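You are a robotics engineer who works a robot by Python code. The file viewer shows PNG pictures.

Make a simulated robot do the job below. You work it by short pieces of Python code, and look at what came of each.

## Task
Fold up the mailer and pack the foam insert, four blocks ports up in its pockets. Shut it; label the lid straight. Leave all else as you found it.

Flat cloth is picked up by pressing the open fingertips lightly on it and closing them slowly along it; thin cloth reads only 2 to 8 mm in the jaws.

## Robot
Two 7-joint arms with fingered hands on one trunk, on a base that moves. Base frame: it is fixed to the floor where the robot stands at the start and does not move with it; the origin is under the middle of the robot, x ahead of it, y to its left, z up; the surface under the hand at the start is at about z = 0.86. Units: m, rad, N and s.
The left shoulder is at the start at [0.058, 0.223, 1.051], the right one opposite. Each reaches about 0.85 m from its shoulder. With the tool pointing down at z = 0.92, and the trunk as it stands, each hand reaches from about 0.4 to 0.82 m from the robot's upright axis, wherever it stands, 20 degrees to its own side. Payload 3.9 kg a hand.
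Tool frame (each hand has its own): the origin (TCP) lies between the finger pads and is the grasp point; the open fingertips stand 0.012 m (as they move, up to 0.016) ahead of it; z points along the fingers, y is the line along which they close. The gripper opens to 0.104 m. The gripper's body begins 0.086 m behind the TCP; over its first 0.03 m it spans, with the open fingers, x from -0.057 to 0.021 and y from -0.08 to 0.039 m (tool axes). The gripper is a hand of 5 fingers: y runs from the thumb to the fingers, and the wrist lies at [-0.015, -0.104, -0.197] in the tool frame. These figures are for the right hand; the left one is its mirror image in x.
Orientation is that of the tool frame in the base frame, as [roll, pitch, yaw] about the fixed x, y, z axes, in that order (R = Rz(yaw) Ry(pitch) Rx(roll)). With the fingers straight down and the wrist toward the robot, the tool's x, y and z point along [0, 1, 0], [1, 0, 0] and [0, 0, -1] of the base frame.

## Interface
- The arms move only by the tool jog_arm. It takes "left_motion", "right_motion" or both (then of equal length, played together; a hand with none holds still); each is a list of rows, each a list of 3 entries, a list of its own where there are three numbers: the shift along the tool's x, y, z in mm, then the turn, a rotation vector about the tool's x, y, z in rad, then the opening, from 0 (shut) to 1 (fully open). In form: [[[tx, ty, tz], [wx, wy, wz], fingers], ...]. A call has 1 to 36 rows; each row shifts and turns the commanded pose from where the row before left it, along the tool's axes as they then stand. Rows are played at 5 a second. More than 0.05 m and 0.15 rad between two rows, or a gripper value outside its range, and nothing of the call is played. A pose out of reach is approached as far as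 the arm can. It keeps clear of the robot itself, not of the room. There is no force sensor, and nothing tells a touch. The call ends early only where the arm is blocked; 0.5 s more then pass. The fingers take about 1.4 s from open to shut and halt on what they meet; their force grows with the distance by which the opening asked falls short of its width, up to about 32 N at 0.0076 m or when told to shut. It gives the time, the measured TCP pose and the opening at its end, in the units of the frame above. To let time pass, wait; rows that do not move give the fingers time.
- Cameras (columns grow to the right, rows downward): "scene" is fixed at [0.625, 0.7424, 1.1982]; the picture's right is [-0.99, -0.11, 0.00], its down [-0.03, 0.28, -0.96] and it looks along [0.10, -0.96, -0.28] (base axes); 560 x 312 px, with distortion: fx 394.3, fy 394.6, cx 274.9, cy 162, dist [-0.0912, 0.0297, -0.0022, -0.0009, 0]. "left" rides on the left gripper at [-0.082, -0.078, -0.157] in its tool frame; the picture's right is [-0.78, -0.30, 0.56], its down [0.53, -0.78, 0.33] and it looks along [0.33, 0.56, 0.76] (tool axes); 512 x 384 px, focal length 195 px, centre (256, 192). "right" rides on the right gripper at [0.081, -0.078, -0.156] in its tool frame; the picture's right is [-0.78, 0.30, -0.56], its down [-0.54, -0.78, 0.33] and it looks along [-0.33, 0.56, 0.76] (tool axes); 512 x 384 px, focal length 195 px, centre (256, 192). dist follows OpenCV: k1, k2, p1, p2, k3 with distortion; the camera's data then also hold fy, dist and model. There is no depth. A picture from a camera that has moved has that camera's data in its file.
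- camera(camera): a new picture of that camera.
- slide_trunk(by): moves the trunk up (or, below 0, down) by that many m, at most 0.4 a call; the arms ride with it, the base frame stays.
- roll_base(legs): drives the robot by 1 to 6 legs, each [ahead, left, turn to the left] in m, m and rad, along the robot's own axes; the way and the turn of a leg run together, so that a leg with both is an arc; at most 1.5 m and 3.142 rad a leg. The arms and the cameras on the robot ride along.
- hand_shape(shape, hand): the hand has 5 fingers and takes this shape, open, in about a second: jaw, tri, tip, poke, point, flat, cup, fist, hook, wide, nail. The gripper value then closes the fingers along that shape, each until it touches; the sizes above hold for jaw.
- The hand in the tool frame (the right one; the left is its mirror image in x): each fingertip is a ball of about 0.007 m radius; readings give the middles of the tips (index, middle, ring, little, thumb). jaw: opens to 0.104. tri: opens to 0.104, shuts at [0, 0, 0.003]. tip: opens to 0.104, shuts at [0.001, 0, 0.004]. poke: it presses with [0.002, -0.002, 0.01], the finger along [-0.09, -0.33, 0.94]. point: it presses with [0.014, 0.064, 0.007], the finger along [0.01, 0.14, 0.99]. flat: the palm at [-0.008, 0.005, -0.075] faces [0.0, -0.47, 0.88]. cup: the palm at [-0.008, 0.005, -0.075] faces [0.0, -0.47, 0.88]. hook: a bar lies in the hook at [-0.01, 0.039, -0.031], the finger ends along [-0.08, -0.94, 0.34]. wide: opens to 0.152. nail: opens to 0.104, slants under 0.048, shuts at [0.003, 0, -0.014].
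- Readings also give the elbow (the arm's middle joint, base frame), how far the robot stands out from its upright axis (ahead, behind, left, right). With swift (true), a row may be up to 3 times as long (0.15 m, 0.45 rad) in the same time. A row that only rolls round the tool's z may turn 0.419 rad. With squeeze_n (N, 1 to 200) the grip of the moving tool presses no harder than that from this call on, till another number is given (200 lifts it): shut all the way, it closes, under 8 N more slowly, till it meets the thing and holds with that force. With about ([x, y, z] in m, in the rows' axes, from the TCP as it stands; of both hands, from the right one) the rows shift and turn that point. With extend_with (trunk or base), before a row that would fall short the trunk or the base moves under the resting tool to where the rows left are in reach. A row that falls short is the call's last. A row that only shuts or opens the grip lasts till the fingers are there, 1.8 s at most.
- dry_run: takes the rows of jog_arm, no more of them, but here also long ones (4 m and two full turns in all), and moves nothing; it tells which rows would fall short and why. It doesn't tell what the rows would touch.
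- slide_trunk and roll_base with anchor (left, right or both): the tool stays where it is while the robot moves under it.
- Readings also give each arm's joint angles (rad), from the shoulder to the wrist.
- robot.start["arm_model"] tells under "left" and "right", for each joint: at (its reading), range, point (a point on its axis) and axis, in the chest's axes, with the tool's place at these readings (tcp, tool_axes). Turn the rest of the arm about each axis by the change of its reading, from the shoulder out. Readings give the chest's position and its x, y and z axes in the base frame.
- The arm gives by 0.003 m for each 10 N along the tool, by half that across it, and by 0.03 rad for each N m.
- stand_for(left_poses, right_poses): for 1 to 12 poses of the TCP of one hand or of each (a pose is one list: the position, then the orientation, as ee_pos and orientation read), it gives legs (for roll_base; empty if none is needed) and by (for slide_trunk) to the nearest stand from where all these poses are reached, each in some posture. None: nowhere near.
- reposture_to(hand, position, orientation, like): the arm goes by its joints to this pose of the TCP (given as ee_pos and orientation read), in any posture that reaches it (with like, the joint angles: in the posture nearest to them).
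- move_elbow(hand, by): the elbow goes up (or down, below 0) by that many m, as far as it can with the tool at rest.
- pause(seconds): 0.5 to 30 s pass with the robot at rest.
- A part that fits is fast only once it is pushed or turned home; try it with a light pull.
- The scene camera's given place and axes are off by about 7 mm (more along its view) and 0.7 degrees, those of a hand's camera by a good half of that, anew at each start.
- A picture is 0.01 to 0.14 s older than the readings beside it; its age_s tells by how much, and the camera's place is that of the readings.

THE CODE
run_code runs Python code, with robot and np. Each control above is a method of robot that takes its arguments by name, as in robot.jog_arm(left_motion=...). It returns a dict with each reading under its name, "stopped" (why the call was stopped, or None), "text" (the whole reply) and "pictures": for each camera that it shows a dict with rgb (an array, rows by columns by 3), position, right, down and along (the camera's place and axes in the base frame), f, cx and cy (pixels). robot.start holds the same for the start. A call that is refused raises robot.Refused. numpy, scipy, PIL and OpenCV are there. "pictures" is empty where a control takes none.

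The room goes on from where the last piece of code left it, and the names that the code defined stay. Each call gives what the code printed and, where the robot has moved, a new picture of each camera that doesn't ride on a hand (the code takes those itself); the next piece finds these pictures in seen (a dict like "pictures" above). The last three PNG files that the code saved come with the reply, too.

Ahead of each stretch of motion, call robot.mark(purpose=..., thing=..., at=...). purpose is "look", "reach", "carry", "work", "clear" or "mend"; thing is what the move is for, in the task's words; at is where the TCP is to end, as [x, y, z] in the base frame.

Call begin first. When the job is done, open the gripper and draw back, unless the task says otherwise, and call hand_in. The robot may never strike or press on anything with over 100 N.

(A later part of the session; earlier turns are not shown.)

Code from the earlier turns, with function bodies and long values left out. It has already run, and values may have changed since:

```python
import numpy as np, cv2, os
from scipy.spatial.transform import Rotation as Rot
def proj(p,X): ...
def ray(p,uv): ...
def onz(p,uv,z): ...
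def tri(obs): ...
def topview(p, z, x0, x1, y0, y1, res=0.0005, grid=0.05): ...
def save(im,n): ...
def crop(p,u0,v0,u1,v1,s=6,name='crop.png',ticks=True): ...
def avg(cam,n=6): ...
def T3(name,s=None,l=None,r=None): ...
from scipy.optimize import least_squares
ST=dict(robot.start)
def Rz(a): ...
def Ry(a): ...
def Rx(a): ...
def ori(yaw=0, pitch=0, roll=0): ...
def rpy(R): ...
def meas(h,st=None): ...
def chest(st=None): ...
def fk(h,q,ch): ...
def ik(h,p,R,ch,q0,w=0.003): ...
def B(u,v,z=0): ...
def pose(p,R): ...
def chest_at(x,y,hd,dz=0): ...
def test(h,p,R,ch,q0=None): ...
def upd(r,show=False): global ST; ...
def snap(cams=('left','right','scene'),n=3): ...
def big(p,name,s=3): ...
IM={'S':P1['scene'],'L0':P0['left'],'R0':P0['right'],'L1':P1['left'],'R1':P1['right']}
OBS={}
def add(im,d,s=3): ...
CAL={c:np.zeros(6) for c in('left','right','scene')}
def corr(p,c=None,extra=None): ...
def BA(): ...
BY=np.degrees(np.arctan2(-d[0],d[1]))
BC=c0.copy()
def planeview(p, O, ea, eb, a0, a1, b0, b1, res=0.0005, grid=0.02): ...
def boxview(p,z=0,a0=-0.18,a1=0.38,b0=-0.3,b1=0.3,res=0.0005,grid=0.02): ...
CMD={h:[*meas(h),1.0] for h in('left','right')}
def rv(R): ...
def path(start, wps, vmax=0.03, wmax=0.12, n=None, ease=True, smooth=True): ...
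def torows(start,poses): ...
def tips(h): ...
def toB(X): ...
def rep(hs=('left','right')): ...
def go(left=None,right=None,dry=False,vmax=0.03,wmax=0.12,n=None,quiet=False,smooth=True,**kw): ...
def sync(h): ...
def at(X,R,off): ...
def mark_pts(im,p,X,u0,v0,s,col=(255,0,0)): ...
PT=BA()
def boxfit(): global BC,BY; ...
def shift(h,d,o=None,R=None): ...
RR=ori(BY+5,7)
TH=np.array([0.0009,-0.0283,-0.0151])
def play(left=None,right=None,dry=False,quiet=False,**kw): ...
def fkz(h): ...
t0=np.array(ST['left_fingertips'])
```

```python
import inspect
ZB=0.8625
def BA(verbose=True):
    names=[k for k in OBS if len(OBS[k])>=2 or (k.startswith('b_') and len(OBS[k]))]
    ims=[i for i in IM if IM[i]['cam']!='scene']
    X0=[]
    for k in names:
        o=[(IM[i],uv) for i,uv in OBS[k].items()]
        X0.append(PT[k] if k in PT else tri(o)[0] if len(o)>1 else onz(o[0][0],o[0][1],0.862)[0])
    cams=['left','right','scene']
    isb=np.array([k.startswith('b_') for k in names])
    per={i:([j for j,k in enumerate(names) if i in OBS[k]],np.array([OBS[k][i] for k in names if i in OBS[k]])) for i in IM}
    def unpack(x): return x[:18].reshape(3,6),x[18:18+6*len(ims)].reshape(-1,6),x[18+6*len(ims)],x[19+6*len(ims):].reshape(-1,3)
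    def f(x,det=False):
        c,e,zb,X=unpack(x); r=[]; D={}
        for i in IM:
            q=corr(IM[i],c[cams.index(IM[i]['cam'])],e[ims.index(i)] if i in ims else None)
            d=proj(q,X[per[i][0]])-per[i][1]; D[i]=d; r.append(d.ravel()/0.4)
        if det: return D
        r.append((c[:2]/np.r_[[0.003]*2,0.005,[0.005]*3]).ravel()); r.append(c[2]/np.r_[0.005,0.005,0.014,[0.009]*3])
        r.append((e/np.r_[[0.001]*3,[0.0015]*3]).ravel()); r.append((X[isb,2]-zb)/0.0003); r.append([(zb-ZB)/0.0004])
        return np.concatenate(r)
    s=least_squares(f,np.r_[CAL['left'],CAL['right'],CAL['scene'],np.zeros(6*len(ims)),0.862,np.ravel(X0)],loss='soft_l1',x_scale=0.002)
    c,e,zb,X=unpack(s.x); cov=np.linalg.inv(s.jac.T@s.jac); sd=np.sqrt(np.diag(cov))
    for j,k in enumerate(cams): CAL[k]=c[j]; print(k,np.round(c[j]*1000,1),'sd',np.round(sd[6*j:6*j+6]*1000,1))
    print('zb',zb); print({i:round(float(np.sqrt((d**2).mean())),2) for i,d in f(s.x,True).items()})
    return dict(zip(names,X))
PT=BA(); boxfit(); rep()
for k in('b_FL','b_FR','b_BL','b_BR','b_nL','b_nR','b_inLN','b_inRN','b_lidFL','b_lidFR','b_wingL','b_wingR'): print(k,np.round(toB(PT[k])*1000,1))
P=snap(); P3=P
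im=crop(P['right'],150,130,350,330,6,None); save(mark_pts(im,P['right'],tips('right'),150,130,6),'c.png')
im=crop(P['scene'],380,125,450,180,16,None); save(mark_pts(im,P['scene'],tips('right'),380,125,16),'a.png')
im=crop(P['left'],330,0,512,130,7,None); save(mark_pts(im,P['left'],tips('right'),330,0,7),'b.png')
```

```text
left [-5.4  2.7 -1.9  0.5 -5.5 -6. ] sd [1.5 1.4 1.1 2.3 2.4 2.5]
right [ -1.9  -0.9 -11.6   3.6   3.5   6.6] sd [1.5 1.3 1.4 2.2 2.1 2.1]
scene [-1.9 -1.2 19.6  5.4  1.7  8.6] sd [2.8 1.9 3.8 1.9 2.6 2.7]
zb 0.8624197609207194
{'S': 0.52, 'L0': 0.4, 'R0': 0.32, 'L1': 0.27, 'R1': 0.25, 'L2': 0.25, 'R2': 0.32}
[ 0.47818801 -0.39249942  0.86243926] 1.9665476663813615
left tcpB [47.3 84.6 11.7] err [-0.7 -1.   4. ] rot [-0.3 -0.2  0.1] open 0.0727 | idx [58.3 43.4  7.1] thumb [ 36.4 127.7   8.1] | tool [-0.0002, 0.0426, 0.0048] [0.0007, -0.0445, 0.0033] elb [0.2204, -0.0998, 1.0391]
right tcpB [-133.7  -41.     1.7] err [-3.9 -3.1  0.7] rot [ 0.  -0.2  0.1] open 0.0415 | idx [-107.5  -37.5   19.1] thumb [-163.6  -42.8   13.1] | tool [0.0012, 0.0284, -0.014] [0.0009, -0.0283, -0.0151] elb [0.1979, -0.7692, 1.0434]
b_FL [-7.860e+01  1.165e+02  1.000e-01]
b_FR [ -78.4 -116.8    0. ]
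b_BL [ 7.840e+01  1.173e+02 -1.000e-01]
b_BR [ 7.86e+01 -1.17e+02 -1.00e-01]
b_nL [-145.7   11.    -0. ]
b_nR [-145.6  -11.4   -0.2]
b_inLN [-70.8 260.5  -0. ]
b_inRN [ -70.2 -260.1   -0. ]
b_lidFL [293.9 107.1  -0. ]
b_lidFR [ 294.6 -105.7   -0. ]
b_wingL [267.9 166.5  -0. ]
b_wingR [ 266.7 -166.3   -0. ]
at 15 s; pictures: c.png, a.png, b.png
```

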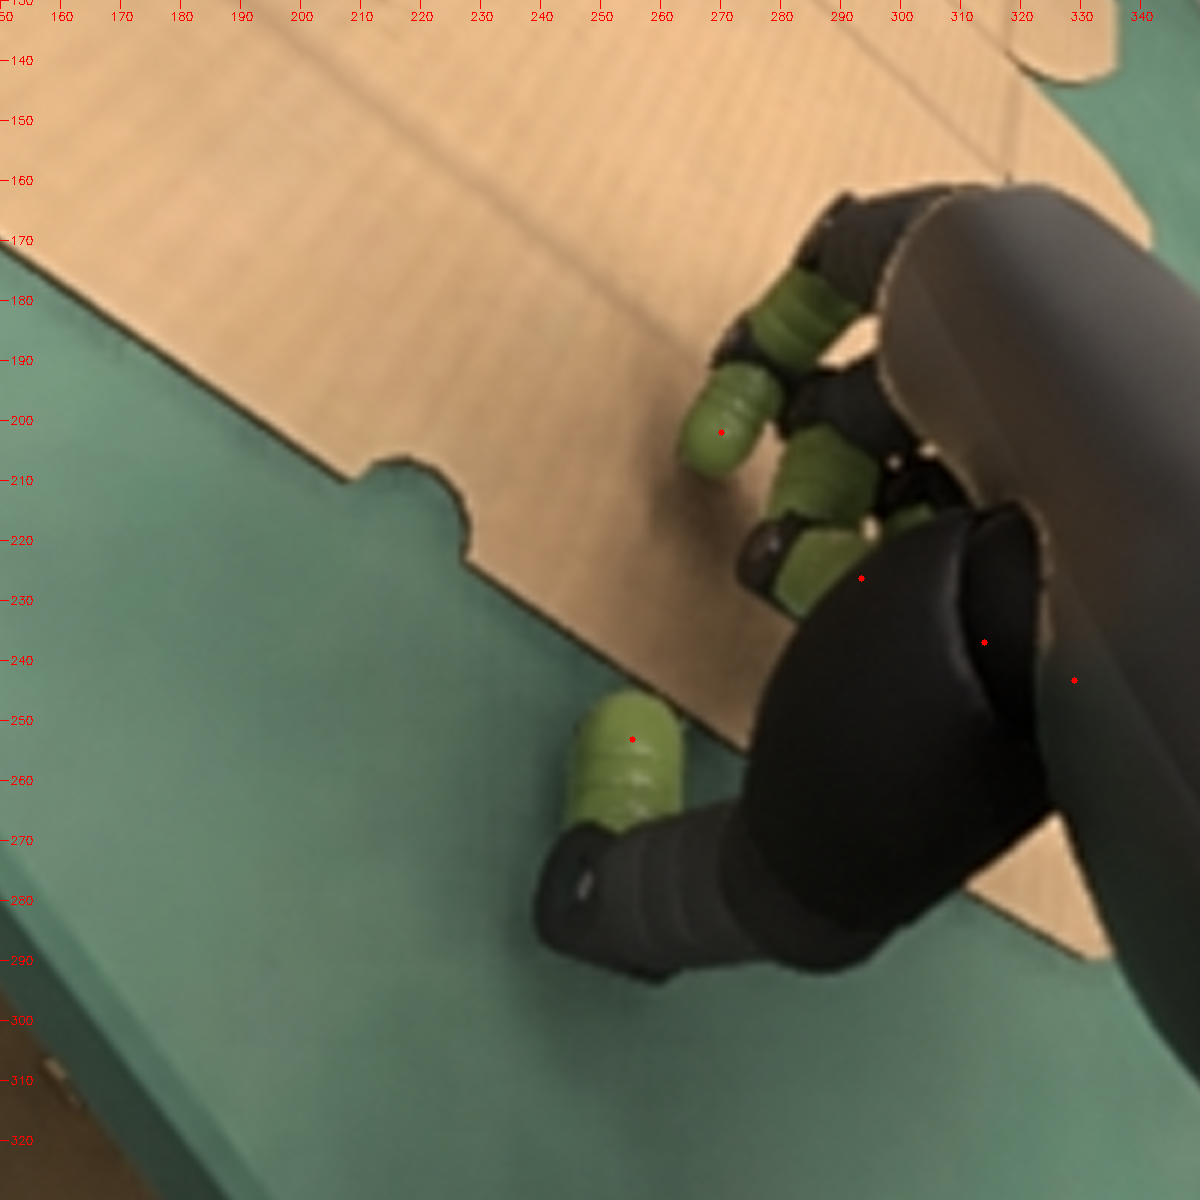

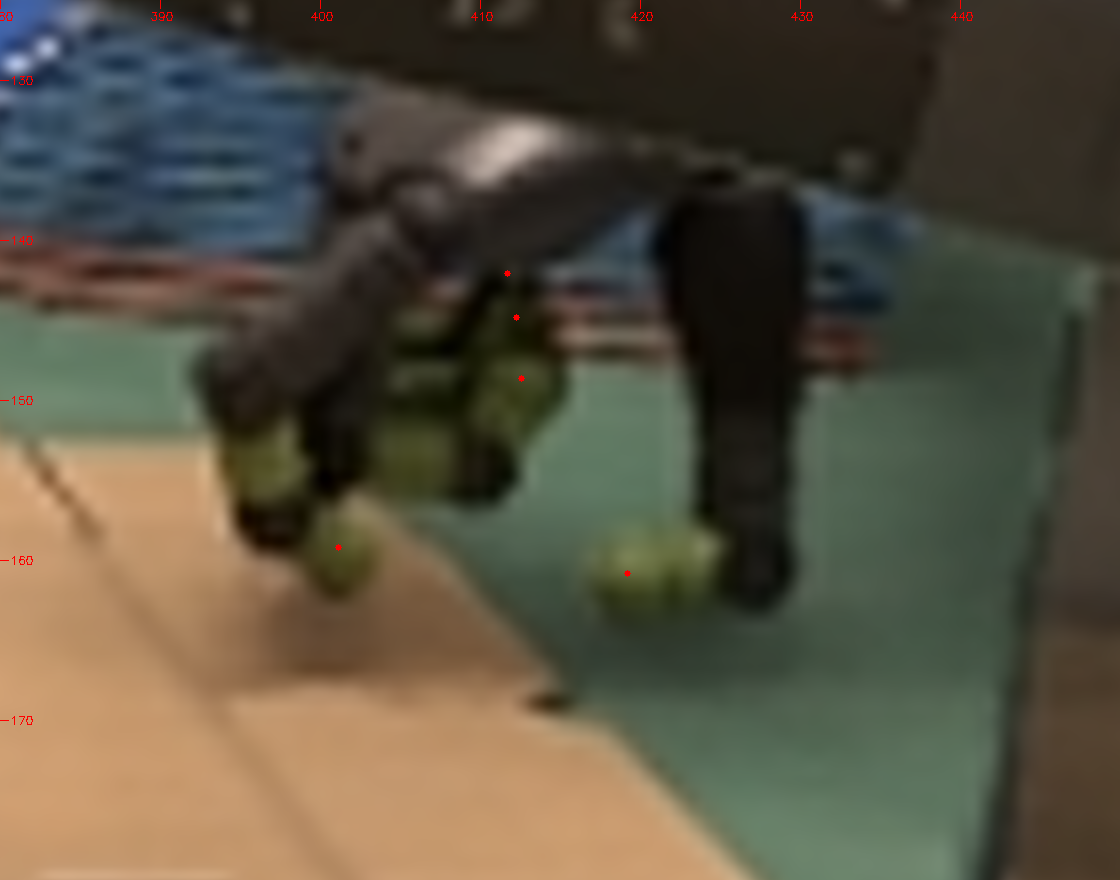

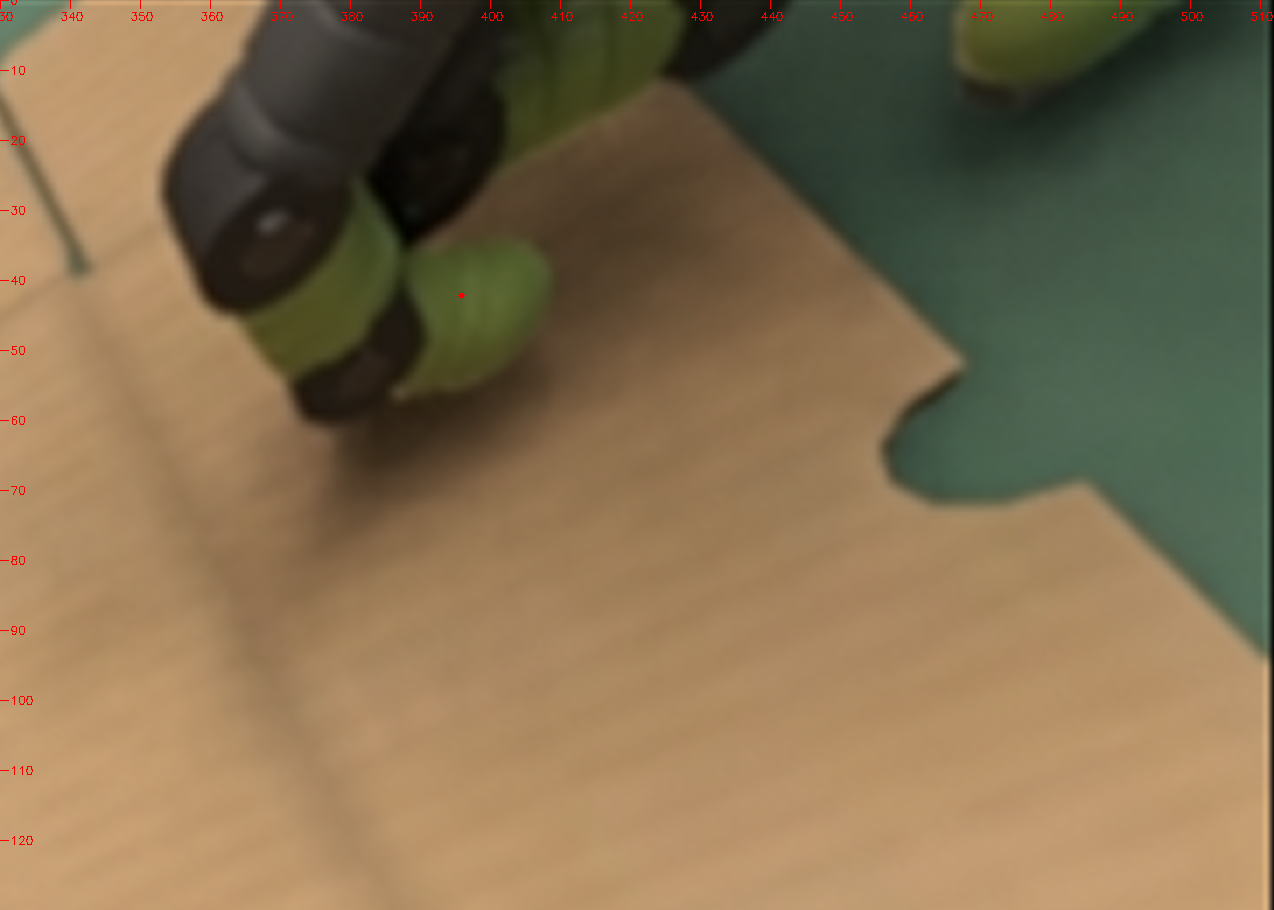

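```python
robot.mark(purpose='work',thing='mailer front wall',at=B(-0.12,-0.04,0).tolist())
go(right=shift('right',[6,0,-6]),n=2)
go(right=shift('right',[0,0,-2.5]),n=1)
```

```text
right tcpB [-127.   -40.6   -2.8] err [-3.2 -2.6  2.2] rot [ 0.  -0.2  0.1] open 0.0415 | idx [-100.7  -37.    14.6] thumb [-156.9  -42.3    8.6] | tool [0.0012, 0.0284, -0.014] [0.0009, -0.0283, -0.0151] elb [0.1964, -0.7689, 1.0462]
right tcpB [-125.2  -39.9   -6.3] err [-1.5 -2.   1.2] rot [ 0.  -0.1  0. ] open 0.0411 | idx [-99.  -36.4  11.1] thumb [-155.2  -41.7    5.1] | tool [0.0012, 0.0284, -0.014] [0.0009, -0.0283, -0.0151] elb [0.1945, -0.7692, 1.0428]
at 17 s; pictures: scene
```

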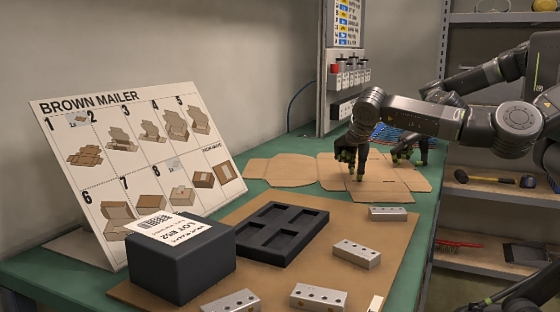

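```python
go(right=shift('right',[0,0,-1.5]),n=1)
go(right=shift('right',[9,0,0]),n=4)
P=snap()
im=crop(P['right'],150,130,350,330,5,None); save(mark_pts(im,P['right'],tips('right'),150,130,5),'c.png')
im=crop(P['scene'],380,140,450,200,14,None); save(mark_pts(im,P['scene'],tips('right'),380,140,14),'a.png')
im=crop(P['left'],370,0,512,100,8,None); save(mark_pts(im,P['left'],tips('right'),370,0,8),'b.png')
```

```text
right tcpB [-125.1  -40.3   -6.6] err [-1.4 -2.4  2.4] rot [-0.1  0.1 -0. ] open 0.0417 | idx [-98.8 -36.8  10.7] thumb [-155.   -42.     4.9] | tool [0.0012, 0.0284, -0.014] [0.0009, -0.0283, -0.0151] elb [0.1945, -0.7692, 1.0428]
right tcpB [-120.2  -39.4   -6.1] err [-5.5 -1.4  2.9] rot [0.  0.3 0.2] open 0.042 | idx [-93.9 -35.8  11.1] thumb [-150.7  -39.9    5.6] | tool [0.0012, 0.0284, -0.014] [0.0023, -0.0288, -0.0152] elb [0.1925, -0.7662, 1.0452]
at 19 s; pictures: scene, c.png, a.png, b.png
```

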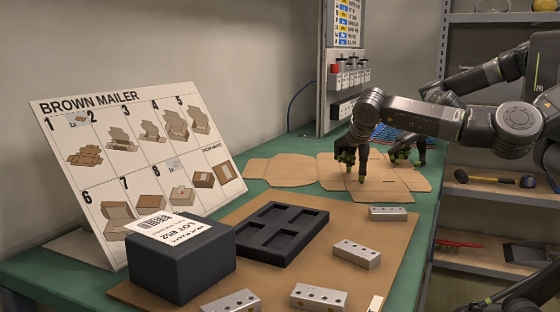

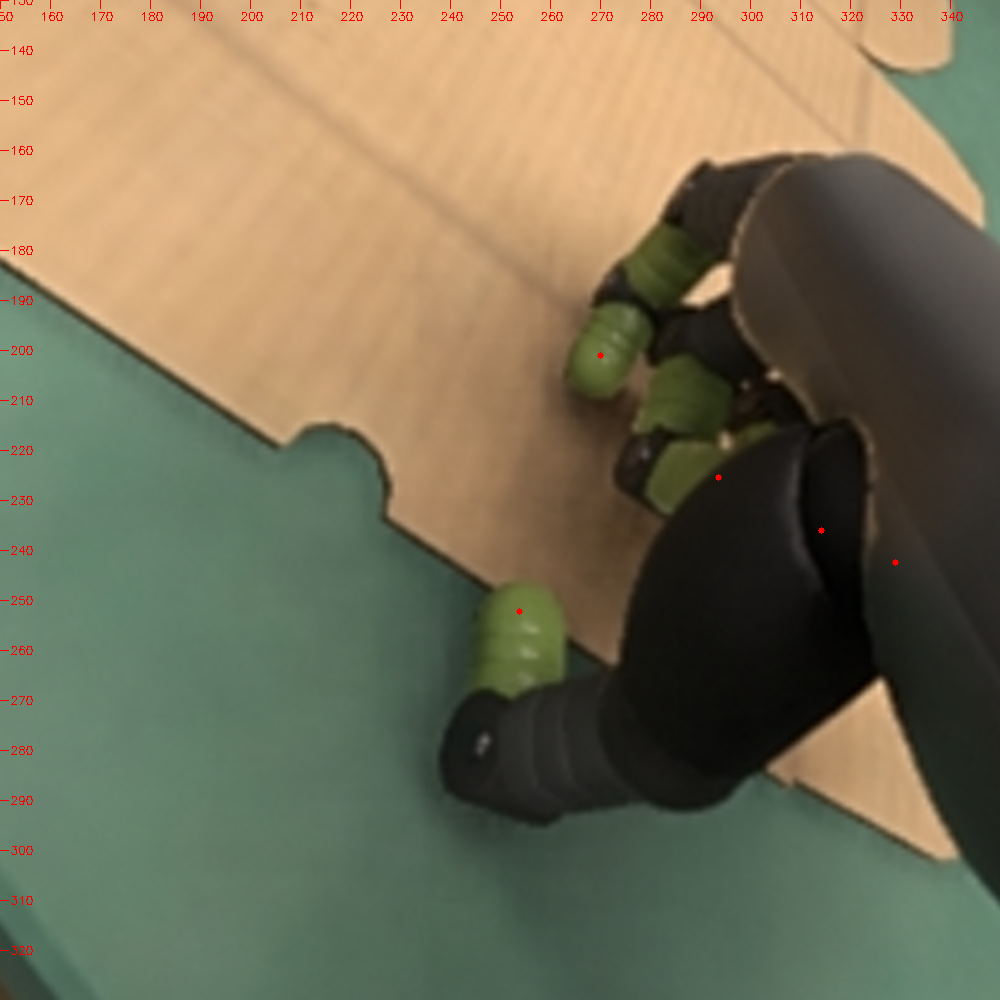

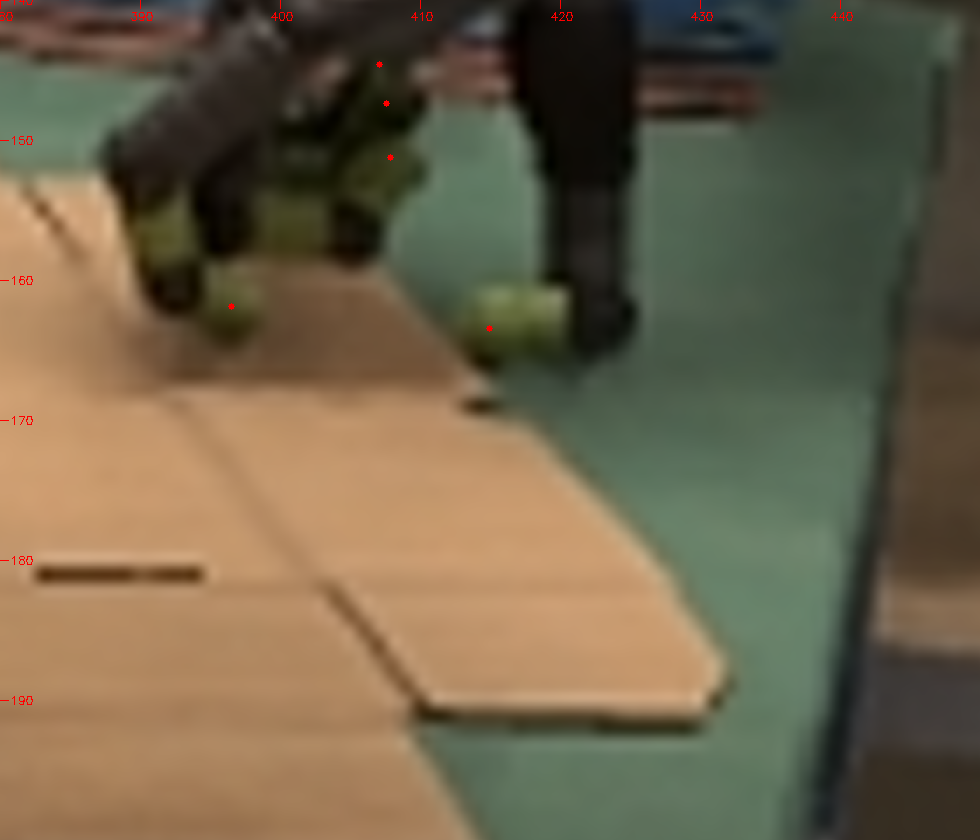

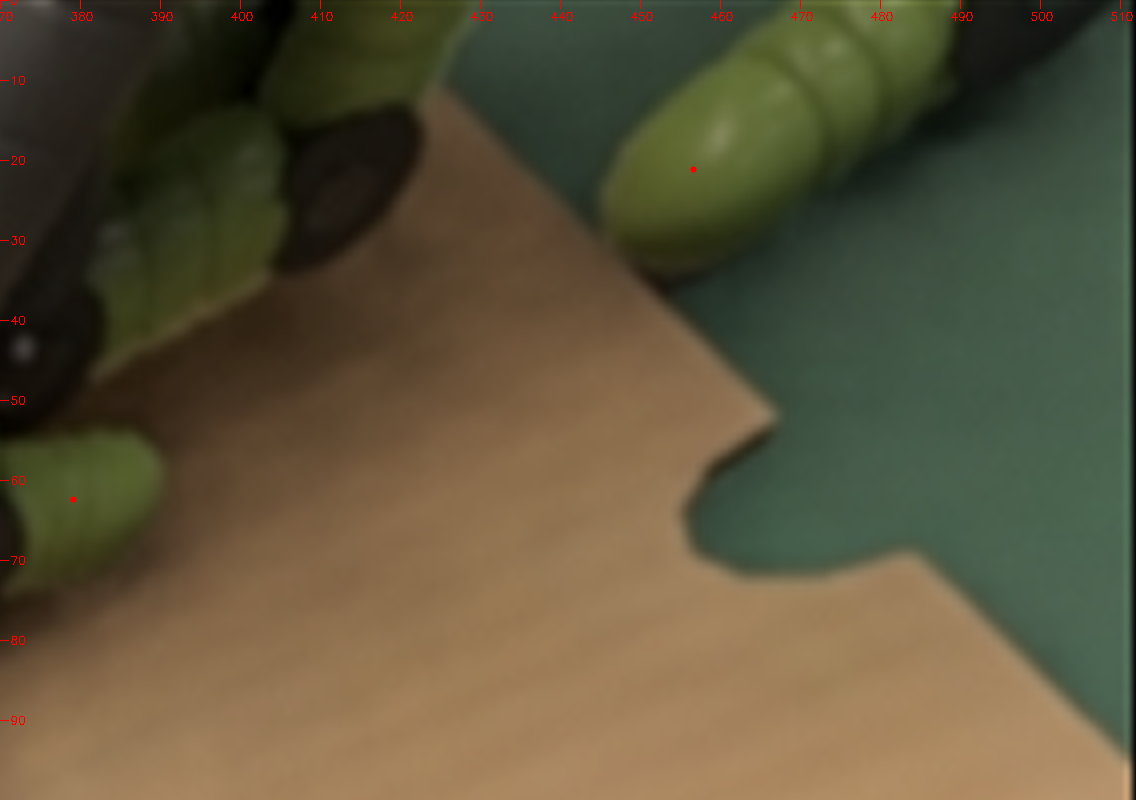

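```python
def look3(rc=(150,110,350,330),sc=(330,120,460,210),lc=(300,0,512,200)):
    global P
    P=snap()
    for c,box,s,n in(('right',rc,1000/(rc[2]-rc[0]),'c.png'),('scene',sc,1200/(sc[2]-sc[0]),'a.png'),('left',lc,1000/(lc[2]-lc[0]),'b.png')):
        crop(P[c],*box,s,n)
go(right=[shift('right',[0.3,0,7])[0],shift('right',[2,0,16])[0]],n=6)
look3()
```

```text
right tcpB [-115.5  -39.2    9.3] err [-2.8 -1.2  2.3] rot [0.  0.1 0. ] open 0.0415 | idx [-89.2 -35.7  26.6] thumb [-145.7  -40.5   20.8] | tool [0.0012, 0.0284, -0.014] [0.0013, -0.0286, -0.0151] elb [0.198, -0.7676, 1.0508]
at 21 s; pictures: scene, c.png, a.png, b.png
```

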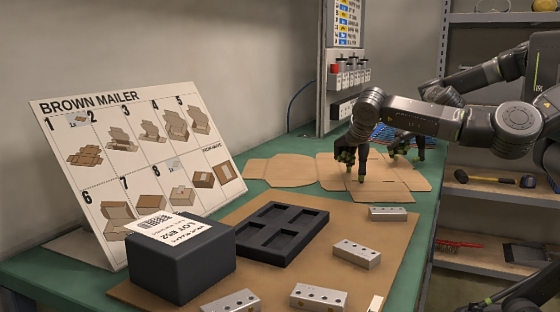

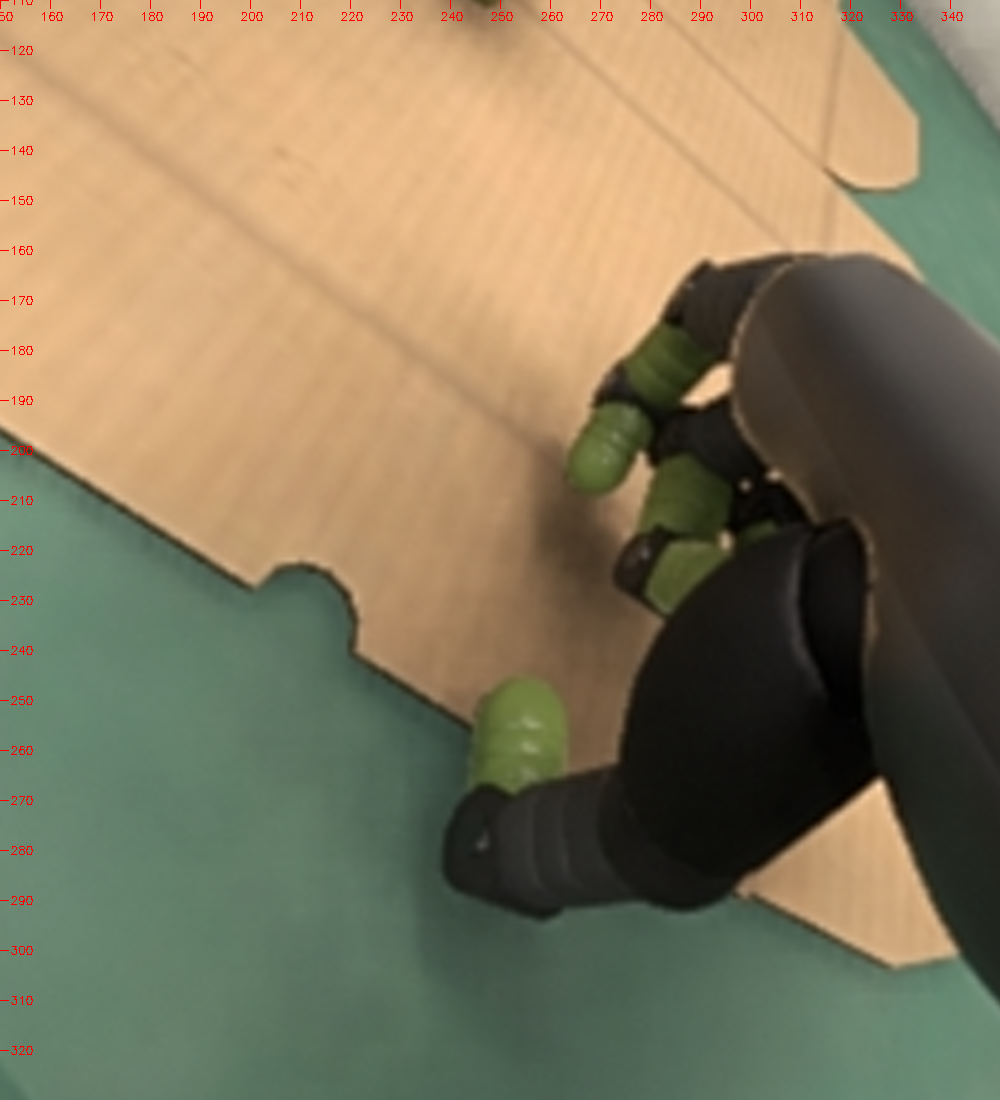

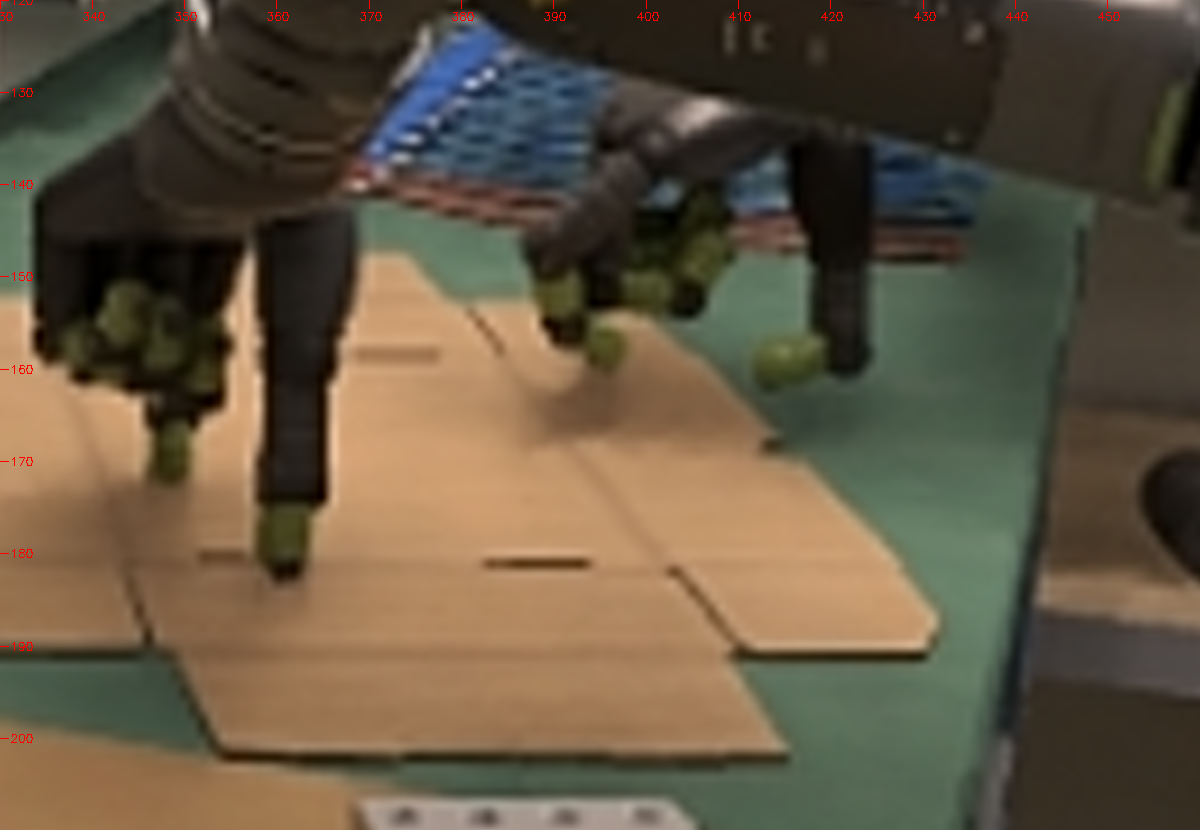

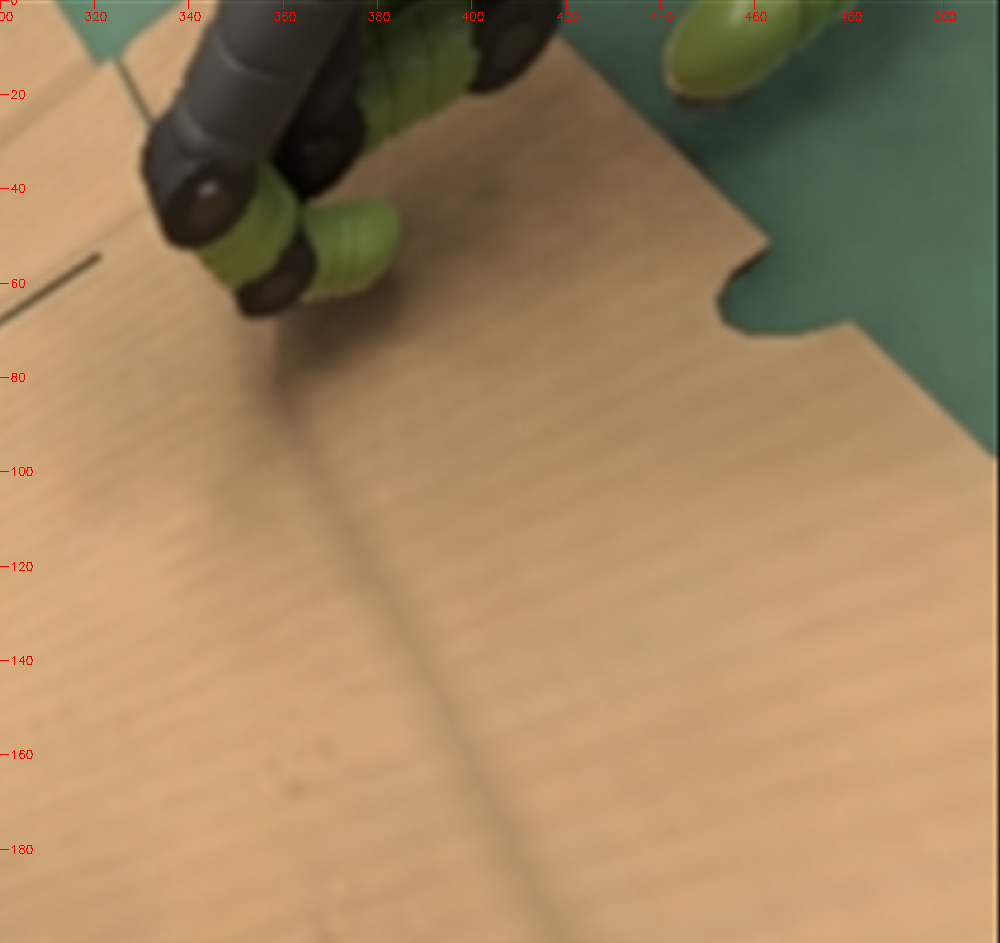

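```python
# folding model (mm, flat coordinates u,v on the inner face)
PAN={'base':(None,None,None,[(-76.5,-118),(-76.5,118),(76.5,118),(76.5,-118)]),
 'front':('base',(-76.5,0),(-1,0),[(-76.5,115),(-146.3,115),(-146.3,11),(-138,7),(-135.5,0),(-138,-7),(-146.3,-11),(-146.3,-115),(-76.5,-115)]),
 'back':('base',(76.5,0),(1,0),[(76.5,115),(146,115),(146,-115),(76.5,-115)]),
 'lid':('back',(146,0),(1,0),[(146,107),(295.5,107),(295.5,-107),(146,-107)]),
 'tuck':('lid',(295.5,0),(1,0),[(295.5,103),(342,103),(354,98),(360,86),(360,-86),(354,-98),(342,-103),(295.5,-103)])}
for s,n in((1,'L'),(-1,'R')):
    m=lambda pts:[(u,s*v) for u,v in pts]
    PAN['earF'+n]=('front',(0,115*s),(0,s),m([(-80,115),(-144,115),(-141,162),(-128,187),(-81,187)]))
    PAN['earB'+n]=('back',(0,115*s),(0,s),m([(80,115),(144,115),(141,162),(128,187),(81,187)]))
    PAN['wing'+n]=('lid',(0,107*s),(0,s),m([(149,107),(151,120),(160,133),(172,144),(190,156),(212,167),(268,167),(290,107)]))
    PAN['side'+n]=('base',(0,118*s),(0,s),m([(-78,118),(-78,187),(78,187),(78,118)]))
    PAN['strip'+n]=('side'+n,(0,187*s),(0,s),m([(-75,187),(-75,194.5),(75,194.5),(75,187)]))
    PAN['in'+n]=('strip'+n,(0,194.5*s),(0,s),m([(-75,194.5),(-71,261),(-56,261),(-55,264),(-27,264),(-26,261),(26,261),(27,264),(55,264),(56,261),(71,261),(75,194.5)]))
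BOX=dict(x=BC[0],y=BC[1],z=0.8625,yaw=BY,rx=0,ry=0,**{k:0.0 for k in PAN if k!='base'})
def panT(b,name):
    par,o,d,_=PAN[name]
    if par is None: return Rz(b['yaw'])@Ry(b['ry'])@Rx(b['rx']),np.array([b['x'],b['y'],b['z']])
    R,t=panT(b,par); o=np.array([o[0],o[1],-1.25])/1000
    Ri=Rot.from_rotvec(np.cross([d[0],d[1],0],[0,0,1])*np.radians(b[name])).as_matrix()
    return R@Ri,R@(o-Ri@o)+t
def bp(name,u,v,w=0,b=None):
    R,t=panT(b or BOX,name); return R@np.array([u,v,w])/1000+t
def poly(b,name):
    R,t=panT(b,name); return np.array([[u,v,0] for u,v in PAN[name][3]])/1000@R.T+t
def overlay(p,box=None,s=None,name='o.png',b=None,only=None,extra=None):
    b=b or BOX; q=corr(p); H,W=p['rgb'].shape[:2]; box=box or (0,0,W,H); s=s or min(1300/(box[2]-box[0]),1100/(box[3]-box[1]))
    im=crop(p,*box,s,None); ov=im.copy()
    segs=[poly(b,k) for k in PAN if only is None or k in only]
    if only is None:
        segs+=[np.array([bp('base',a*u,c*v,0,b) for u,v in((25.5,109.7),(56.5,109.7),(56.5,114.3),(25.5,114.3))]) for a in(1,-1) for c in(1,-1)]
    for X in segs+(extra or []):
        uv=(proj(q,X)-box[:2])*s
        for a,c in zip(uv,np.roll(uv,-1,0)):
            if np.isfinite([a,c]).all() and np.abs([a,c]).max()<2e4: cv2.line(ov,tuple(np.round(a*8).astype(int)),tuple(np.round(c*8).astype(int)),(0,0,255),1,cv2.LINE_AA,3)
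    im=cv2.addWeighted(im,0.35,ov,0.65,0)
    if name: save(im,name)
    return im
def fitbox(obs,free,prior=None,apply=True):
    # obs: (picture, panel, u, v, px, py)
    qs={id(o[0]):corr(o[0]) for o in obs}
    sc=np.array([0.001 if k in'xyz' else 1.0 for k in free])
    def mk(x): b=dict(BOX); b.update({k:BOX[k]+d for k,d in zip(free,x*sc)}); return b
    def f(x):
        b=mk(x); return np.r_[np.concatenate([proj(qs[id(p)],bp(n,u,v,0,b))[0]-(px,py) for p,n,u,v,px,py in obs]),x*0.01]
    s=least_squares(f,np.zeros(len(free)),loss='soft_l1'); b=mk(s.x)
    print({k:round(b[k],4 if k in'xyz' else 1) for k in free},'res',np.round(f(s.x)[:2*len(obs)].reshape(-1,2),1).tolist())
    if apply: setbox(b)
    return b
def setbox(b):
    global BC,BY
    BOX.update(b); BC=np.array([BOX['x'],BOX['y'],0.8625]); BY=BOX['yaw']
overlay(P['left'],name='a.png'); overlay(P['right'],name='b.png')
```

```text
at 21 s; pictures: a.png, b.png
```

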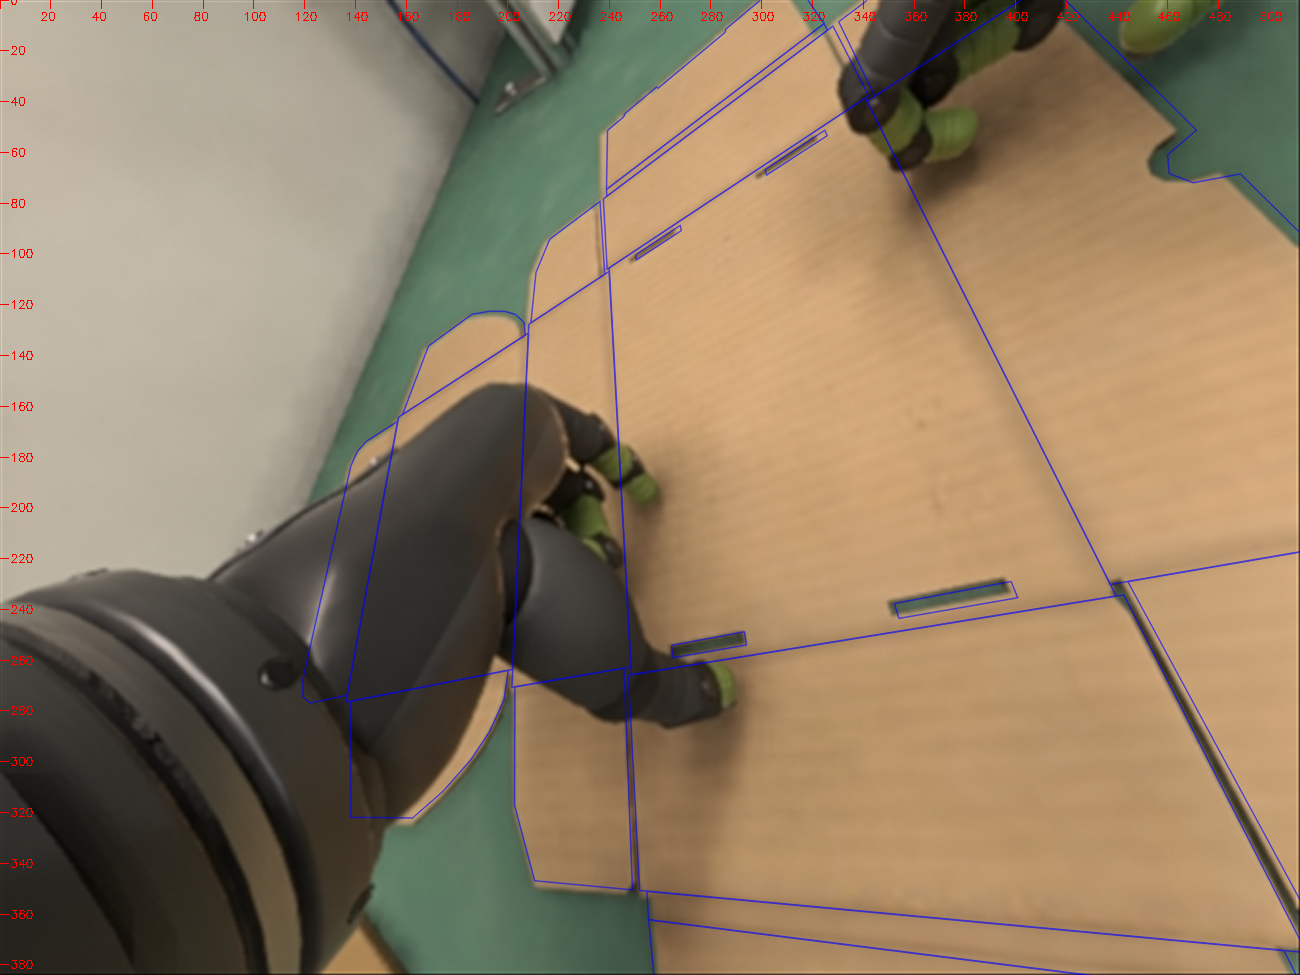

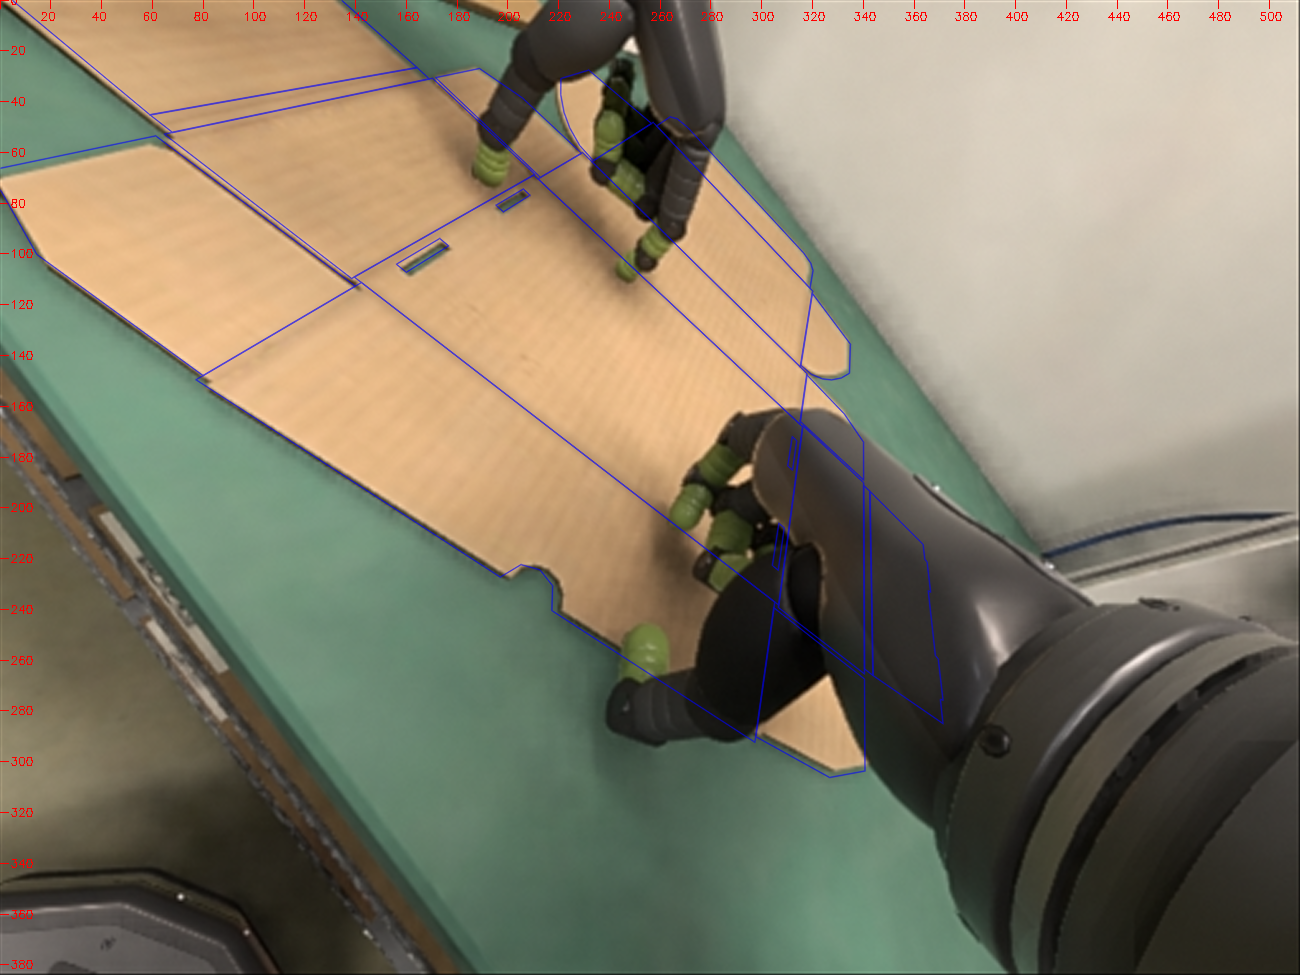

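```python
l,r=P['left'],P['right']
fitbox([(l,'front',-146.3,-11,463,51.5),(l,'front',-146.3,11,480.5,68.5),(l,'base',-41,112,374,235.5),(l,'base',41,112,279,253.5),(l,'earBL',128,187,210.5,349.5),(l,'inR',71,-261,236.5,52.5),
 (r,'front',-146.3,11,201,228),(r,'front',-146.3,-11,221,240.5),(r,'base',-41,112,167.5,101.5),(r,'front',-146.3,115,81,150.5)],['x','y','yaw'])
BIAS={'left':Rz(BY)@np.array([0,-1.3,1.3])/1000,'right':Rz(BY)@np.array([-2.5,-2,1.5])/1000}
def tgt(h,X,R,off,o): return (at(X,R,off)-BIAS[h],R,o)
RR=ori(BY+2,8); TH=np.array([0.0,-0.0455,0.0032])
robot.mark(purpose='mend',thing='mailer front wall',at=at(B(-0.157,0.04,0.008),RR,TH).tolist())
w=[tgt('right',B(-0.160,0.0,0.028),RR,TH,0.72),tgt('right',B(-0.157,0.04,0.009),RR,TH,0.72)]
w[0]=(w[0][0]+[0,0,0.004],w[0][1],w[0][2])
go(shift('left',[0,0,-4]),w,vmax=0.015)
rep(); look3(rc=(130,60,360,330),lc=(330,0,512,200))
```

```text
{'x': np.float64(0.4807), 'y': np.float64(-0.3927), 'yaw': np.float64(3.0)} res [[1.1, -0.3], [0.9, -0.7], [-0.4, -0.4], [-1.1, 0.9], [0.4, -0.3], [-0.4, 1.4], [-0.1, -1.2], [0.0, -1.1], [0.4, -0.9], [0.7, 1.2]]
left tcpB [48.2 81.4 11.4] err [ 1.1 -3.7  7.8] rot [-0.1 -0.1 -0.1] open 0.0748 | idx [58.1 39.4  7.1] thumb [ 37.7 126.1   8.1] | tool [-0.0004, 0.0432, 0.0044] [0.0005, -0.0459, 0.0032] elb [0.2217, -0.1012, 1.0405]
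right tcpB [-112.7   42.    16.6] err [-2.8 -1.6 -0.4] rot [-0.1 -0.1  0.3] open 0.0778 | idx [-67.6  44.1  18.9] thumb [-156.5   39.4    7.5] | tool [0.0003, 0.045, 0.004] [-0.0008, -0.0447, 0.0029] elb [0.2303, -0.6849, 1.0451]
left tcpB [48.2 81.4 11.4] err [ 1.1 -3.7  7.8] rot [-0.1 -0.1 -0.1] open 0.0748 | idx [58.1 39.4  7.1] thumb [ 37.7 126.1   8.1] | tool [-0.0004, 0.0432, 0.0044] [0.0005, -0.0459, 0.0032] elb [0.2217, -0.1012, 1.0405]
right tcpB [-112.7   42.    16.6] err [-2.8 -1.6 -0.4] rot [-0.1 -0.1  0.3] open 0.0778 | idx [-67.6  44.1  18.9] thumb [-156.5   39.4    7.5] | tool [0.0003, 0.045, 0.004] [-0.0008, -0.0447, 0.0029] elb [0.2303, -0.6849, 1.0451]
at 23 s; pictures: scene, c.png, a.png, b.png
```

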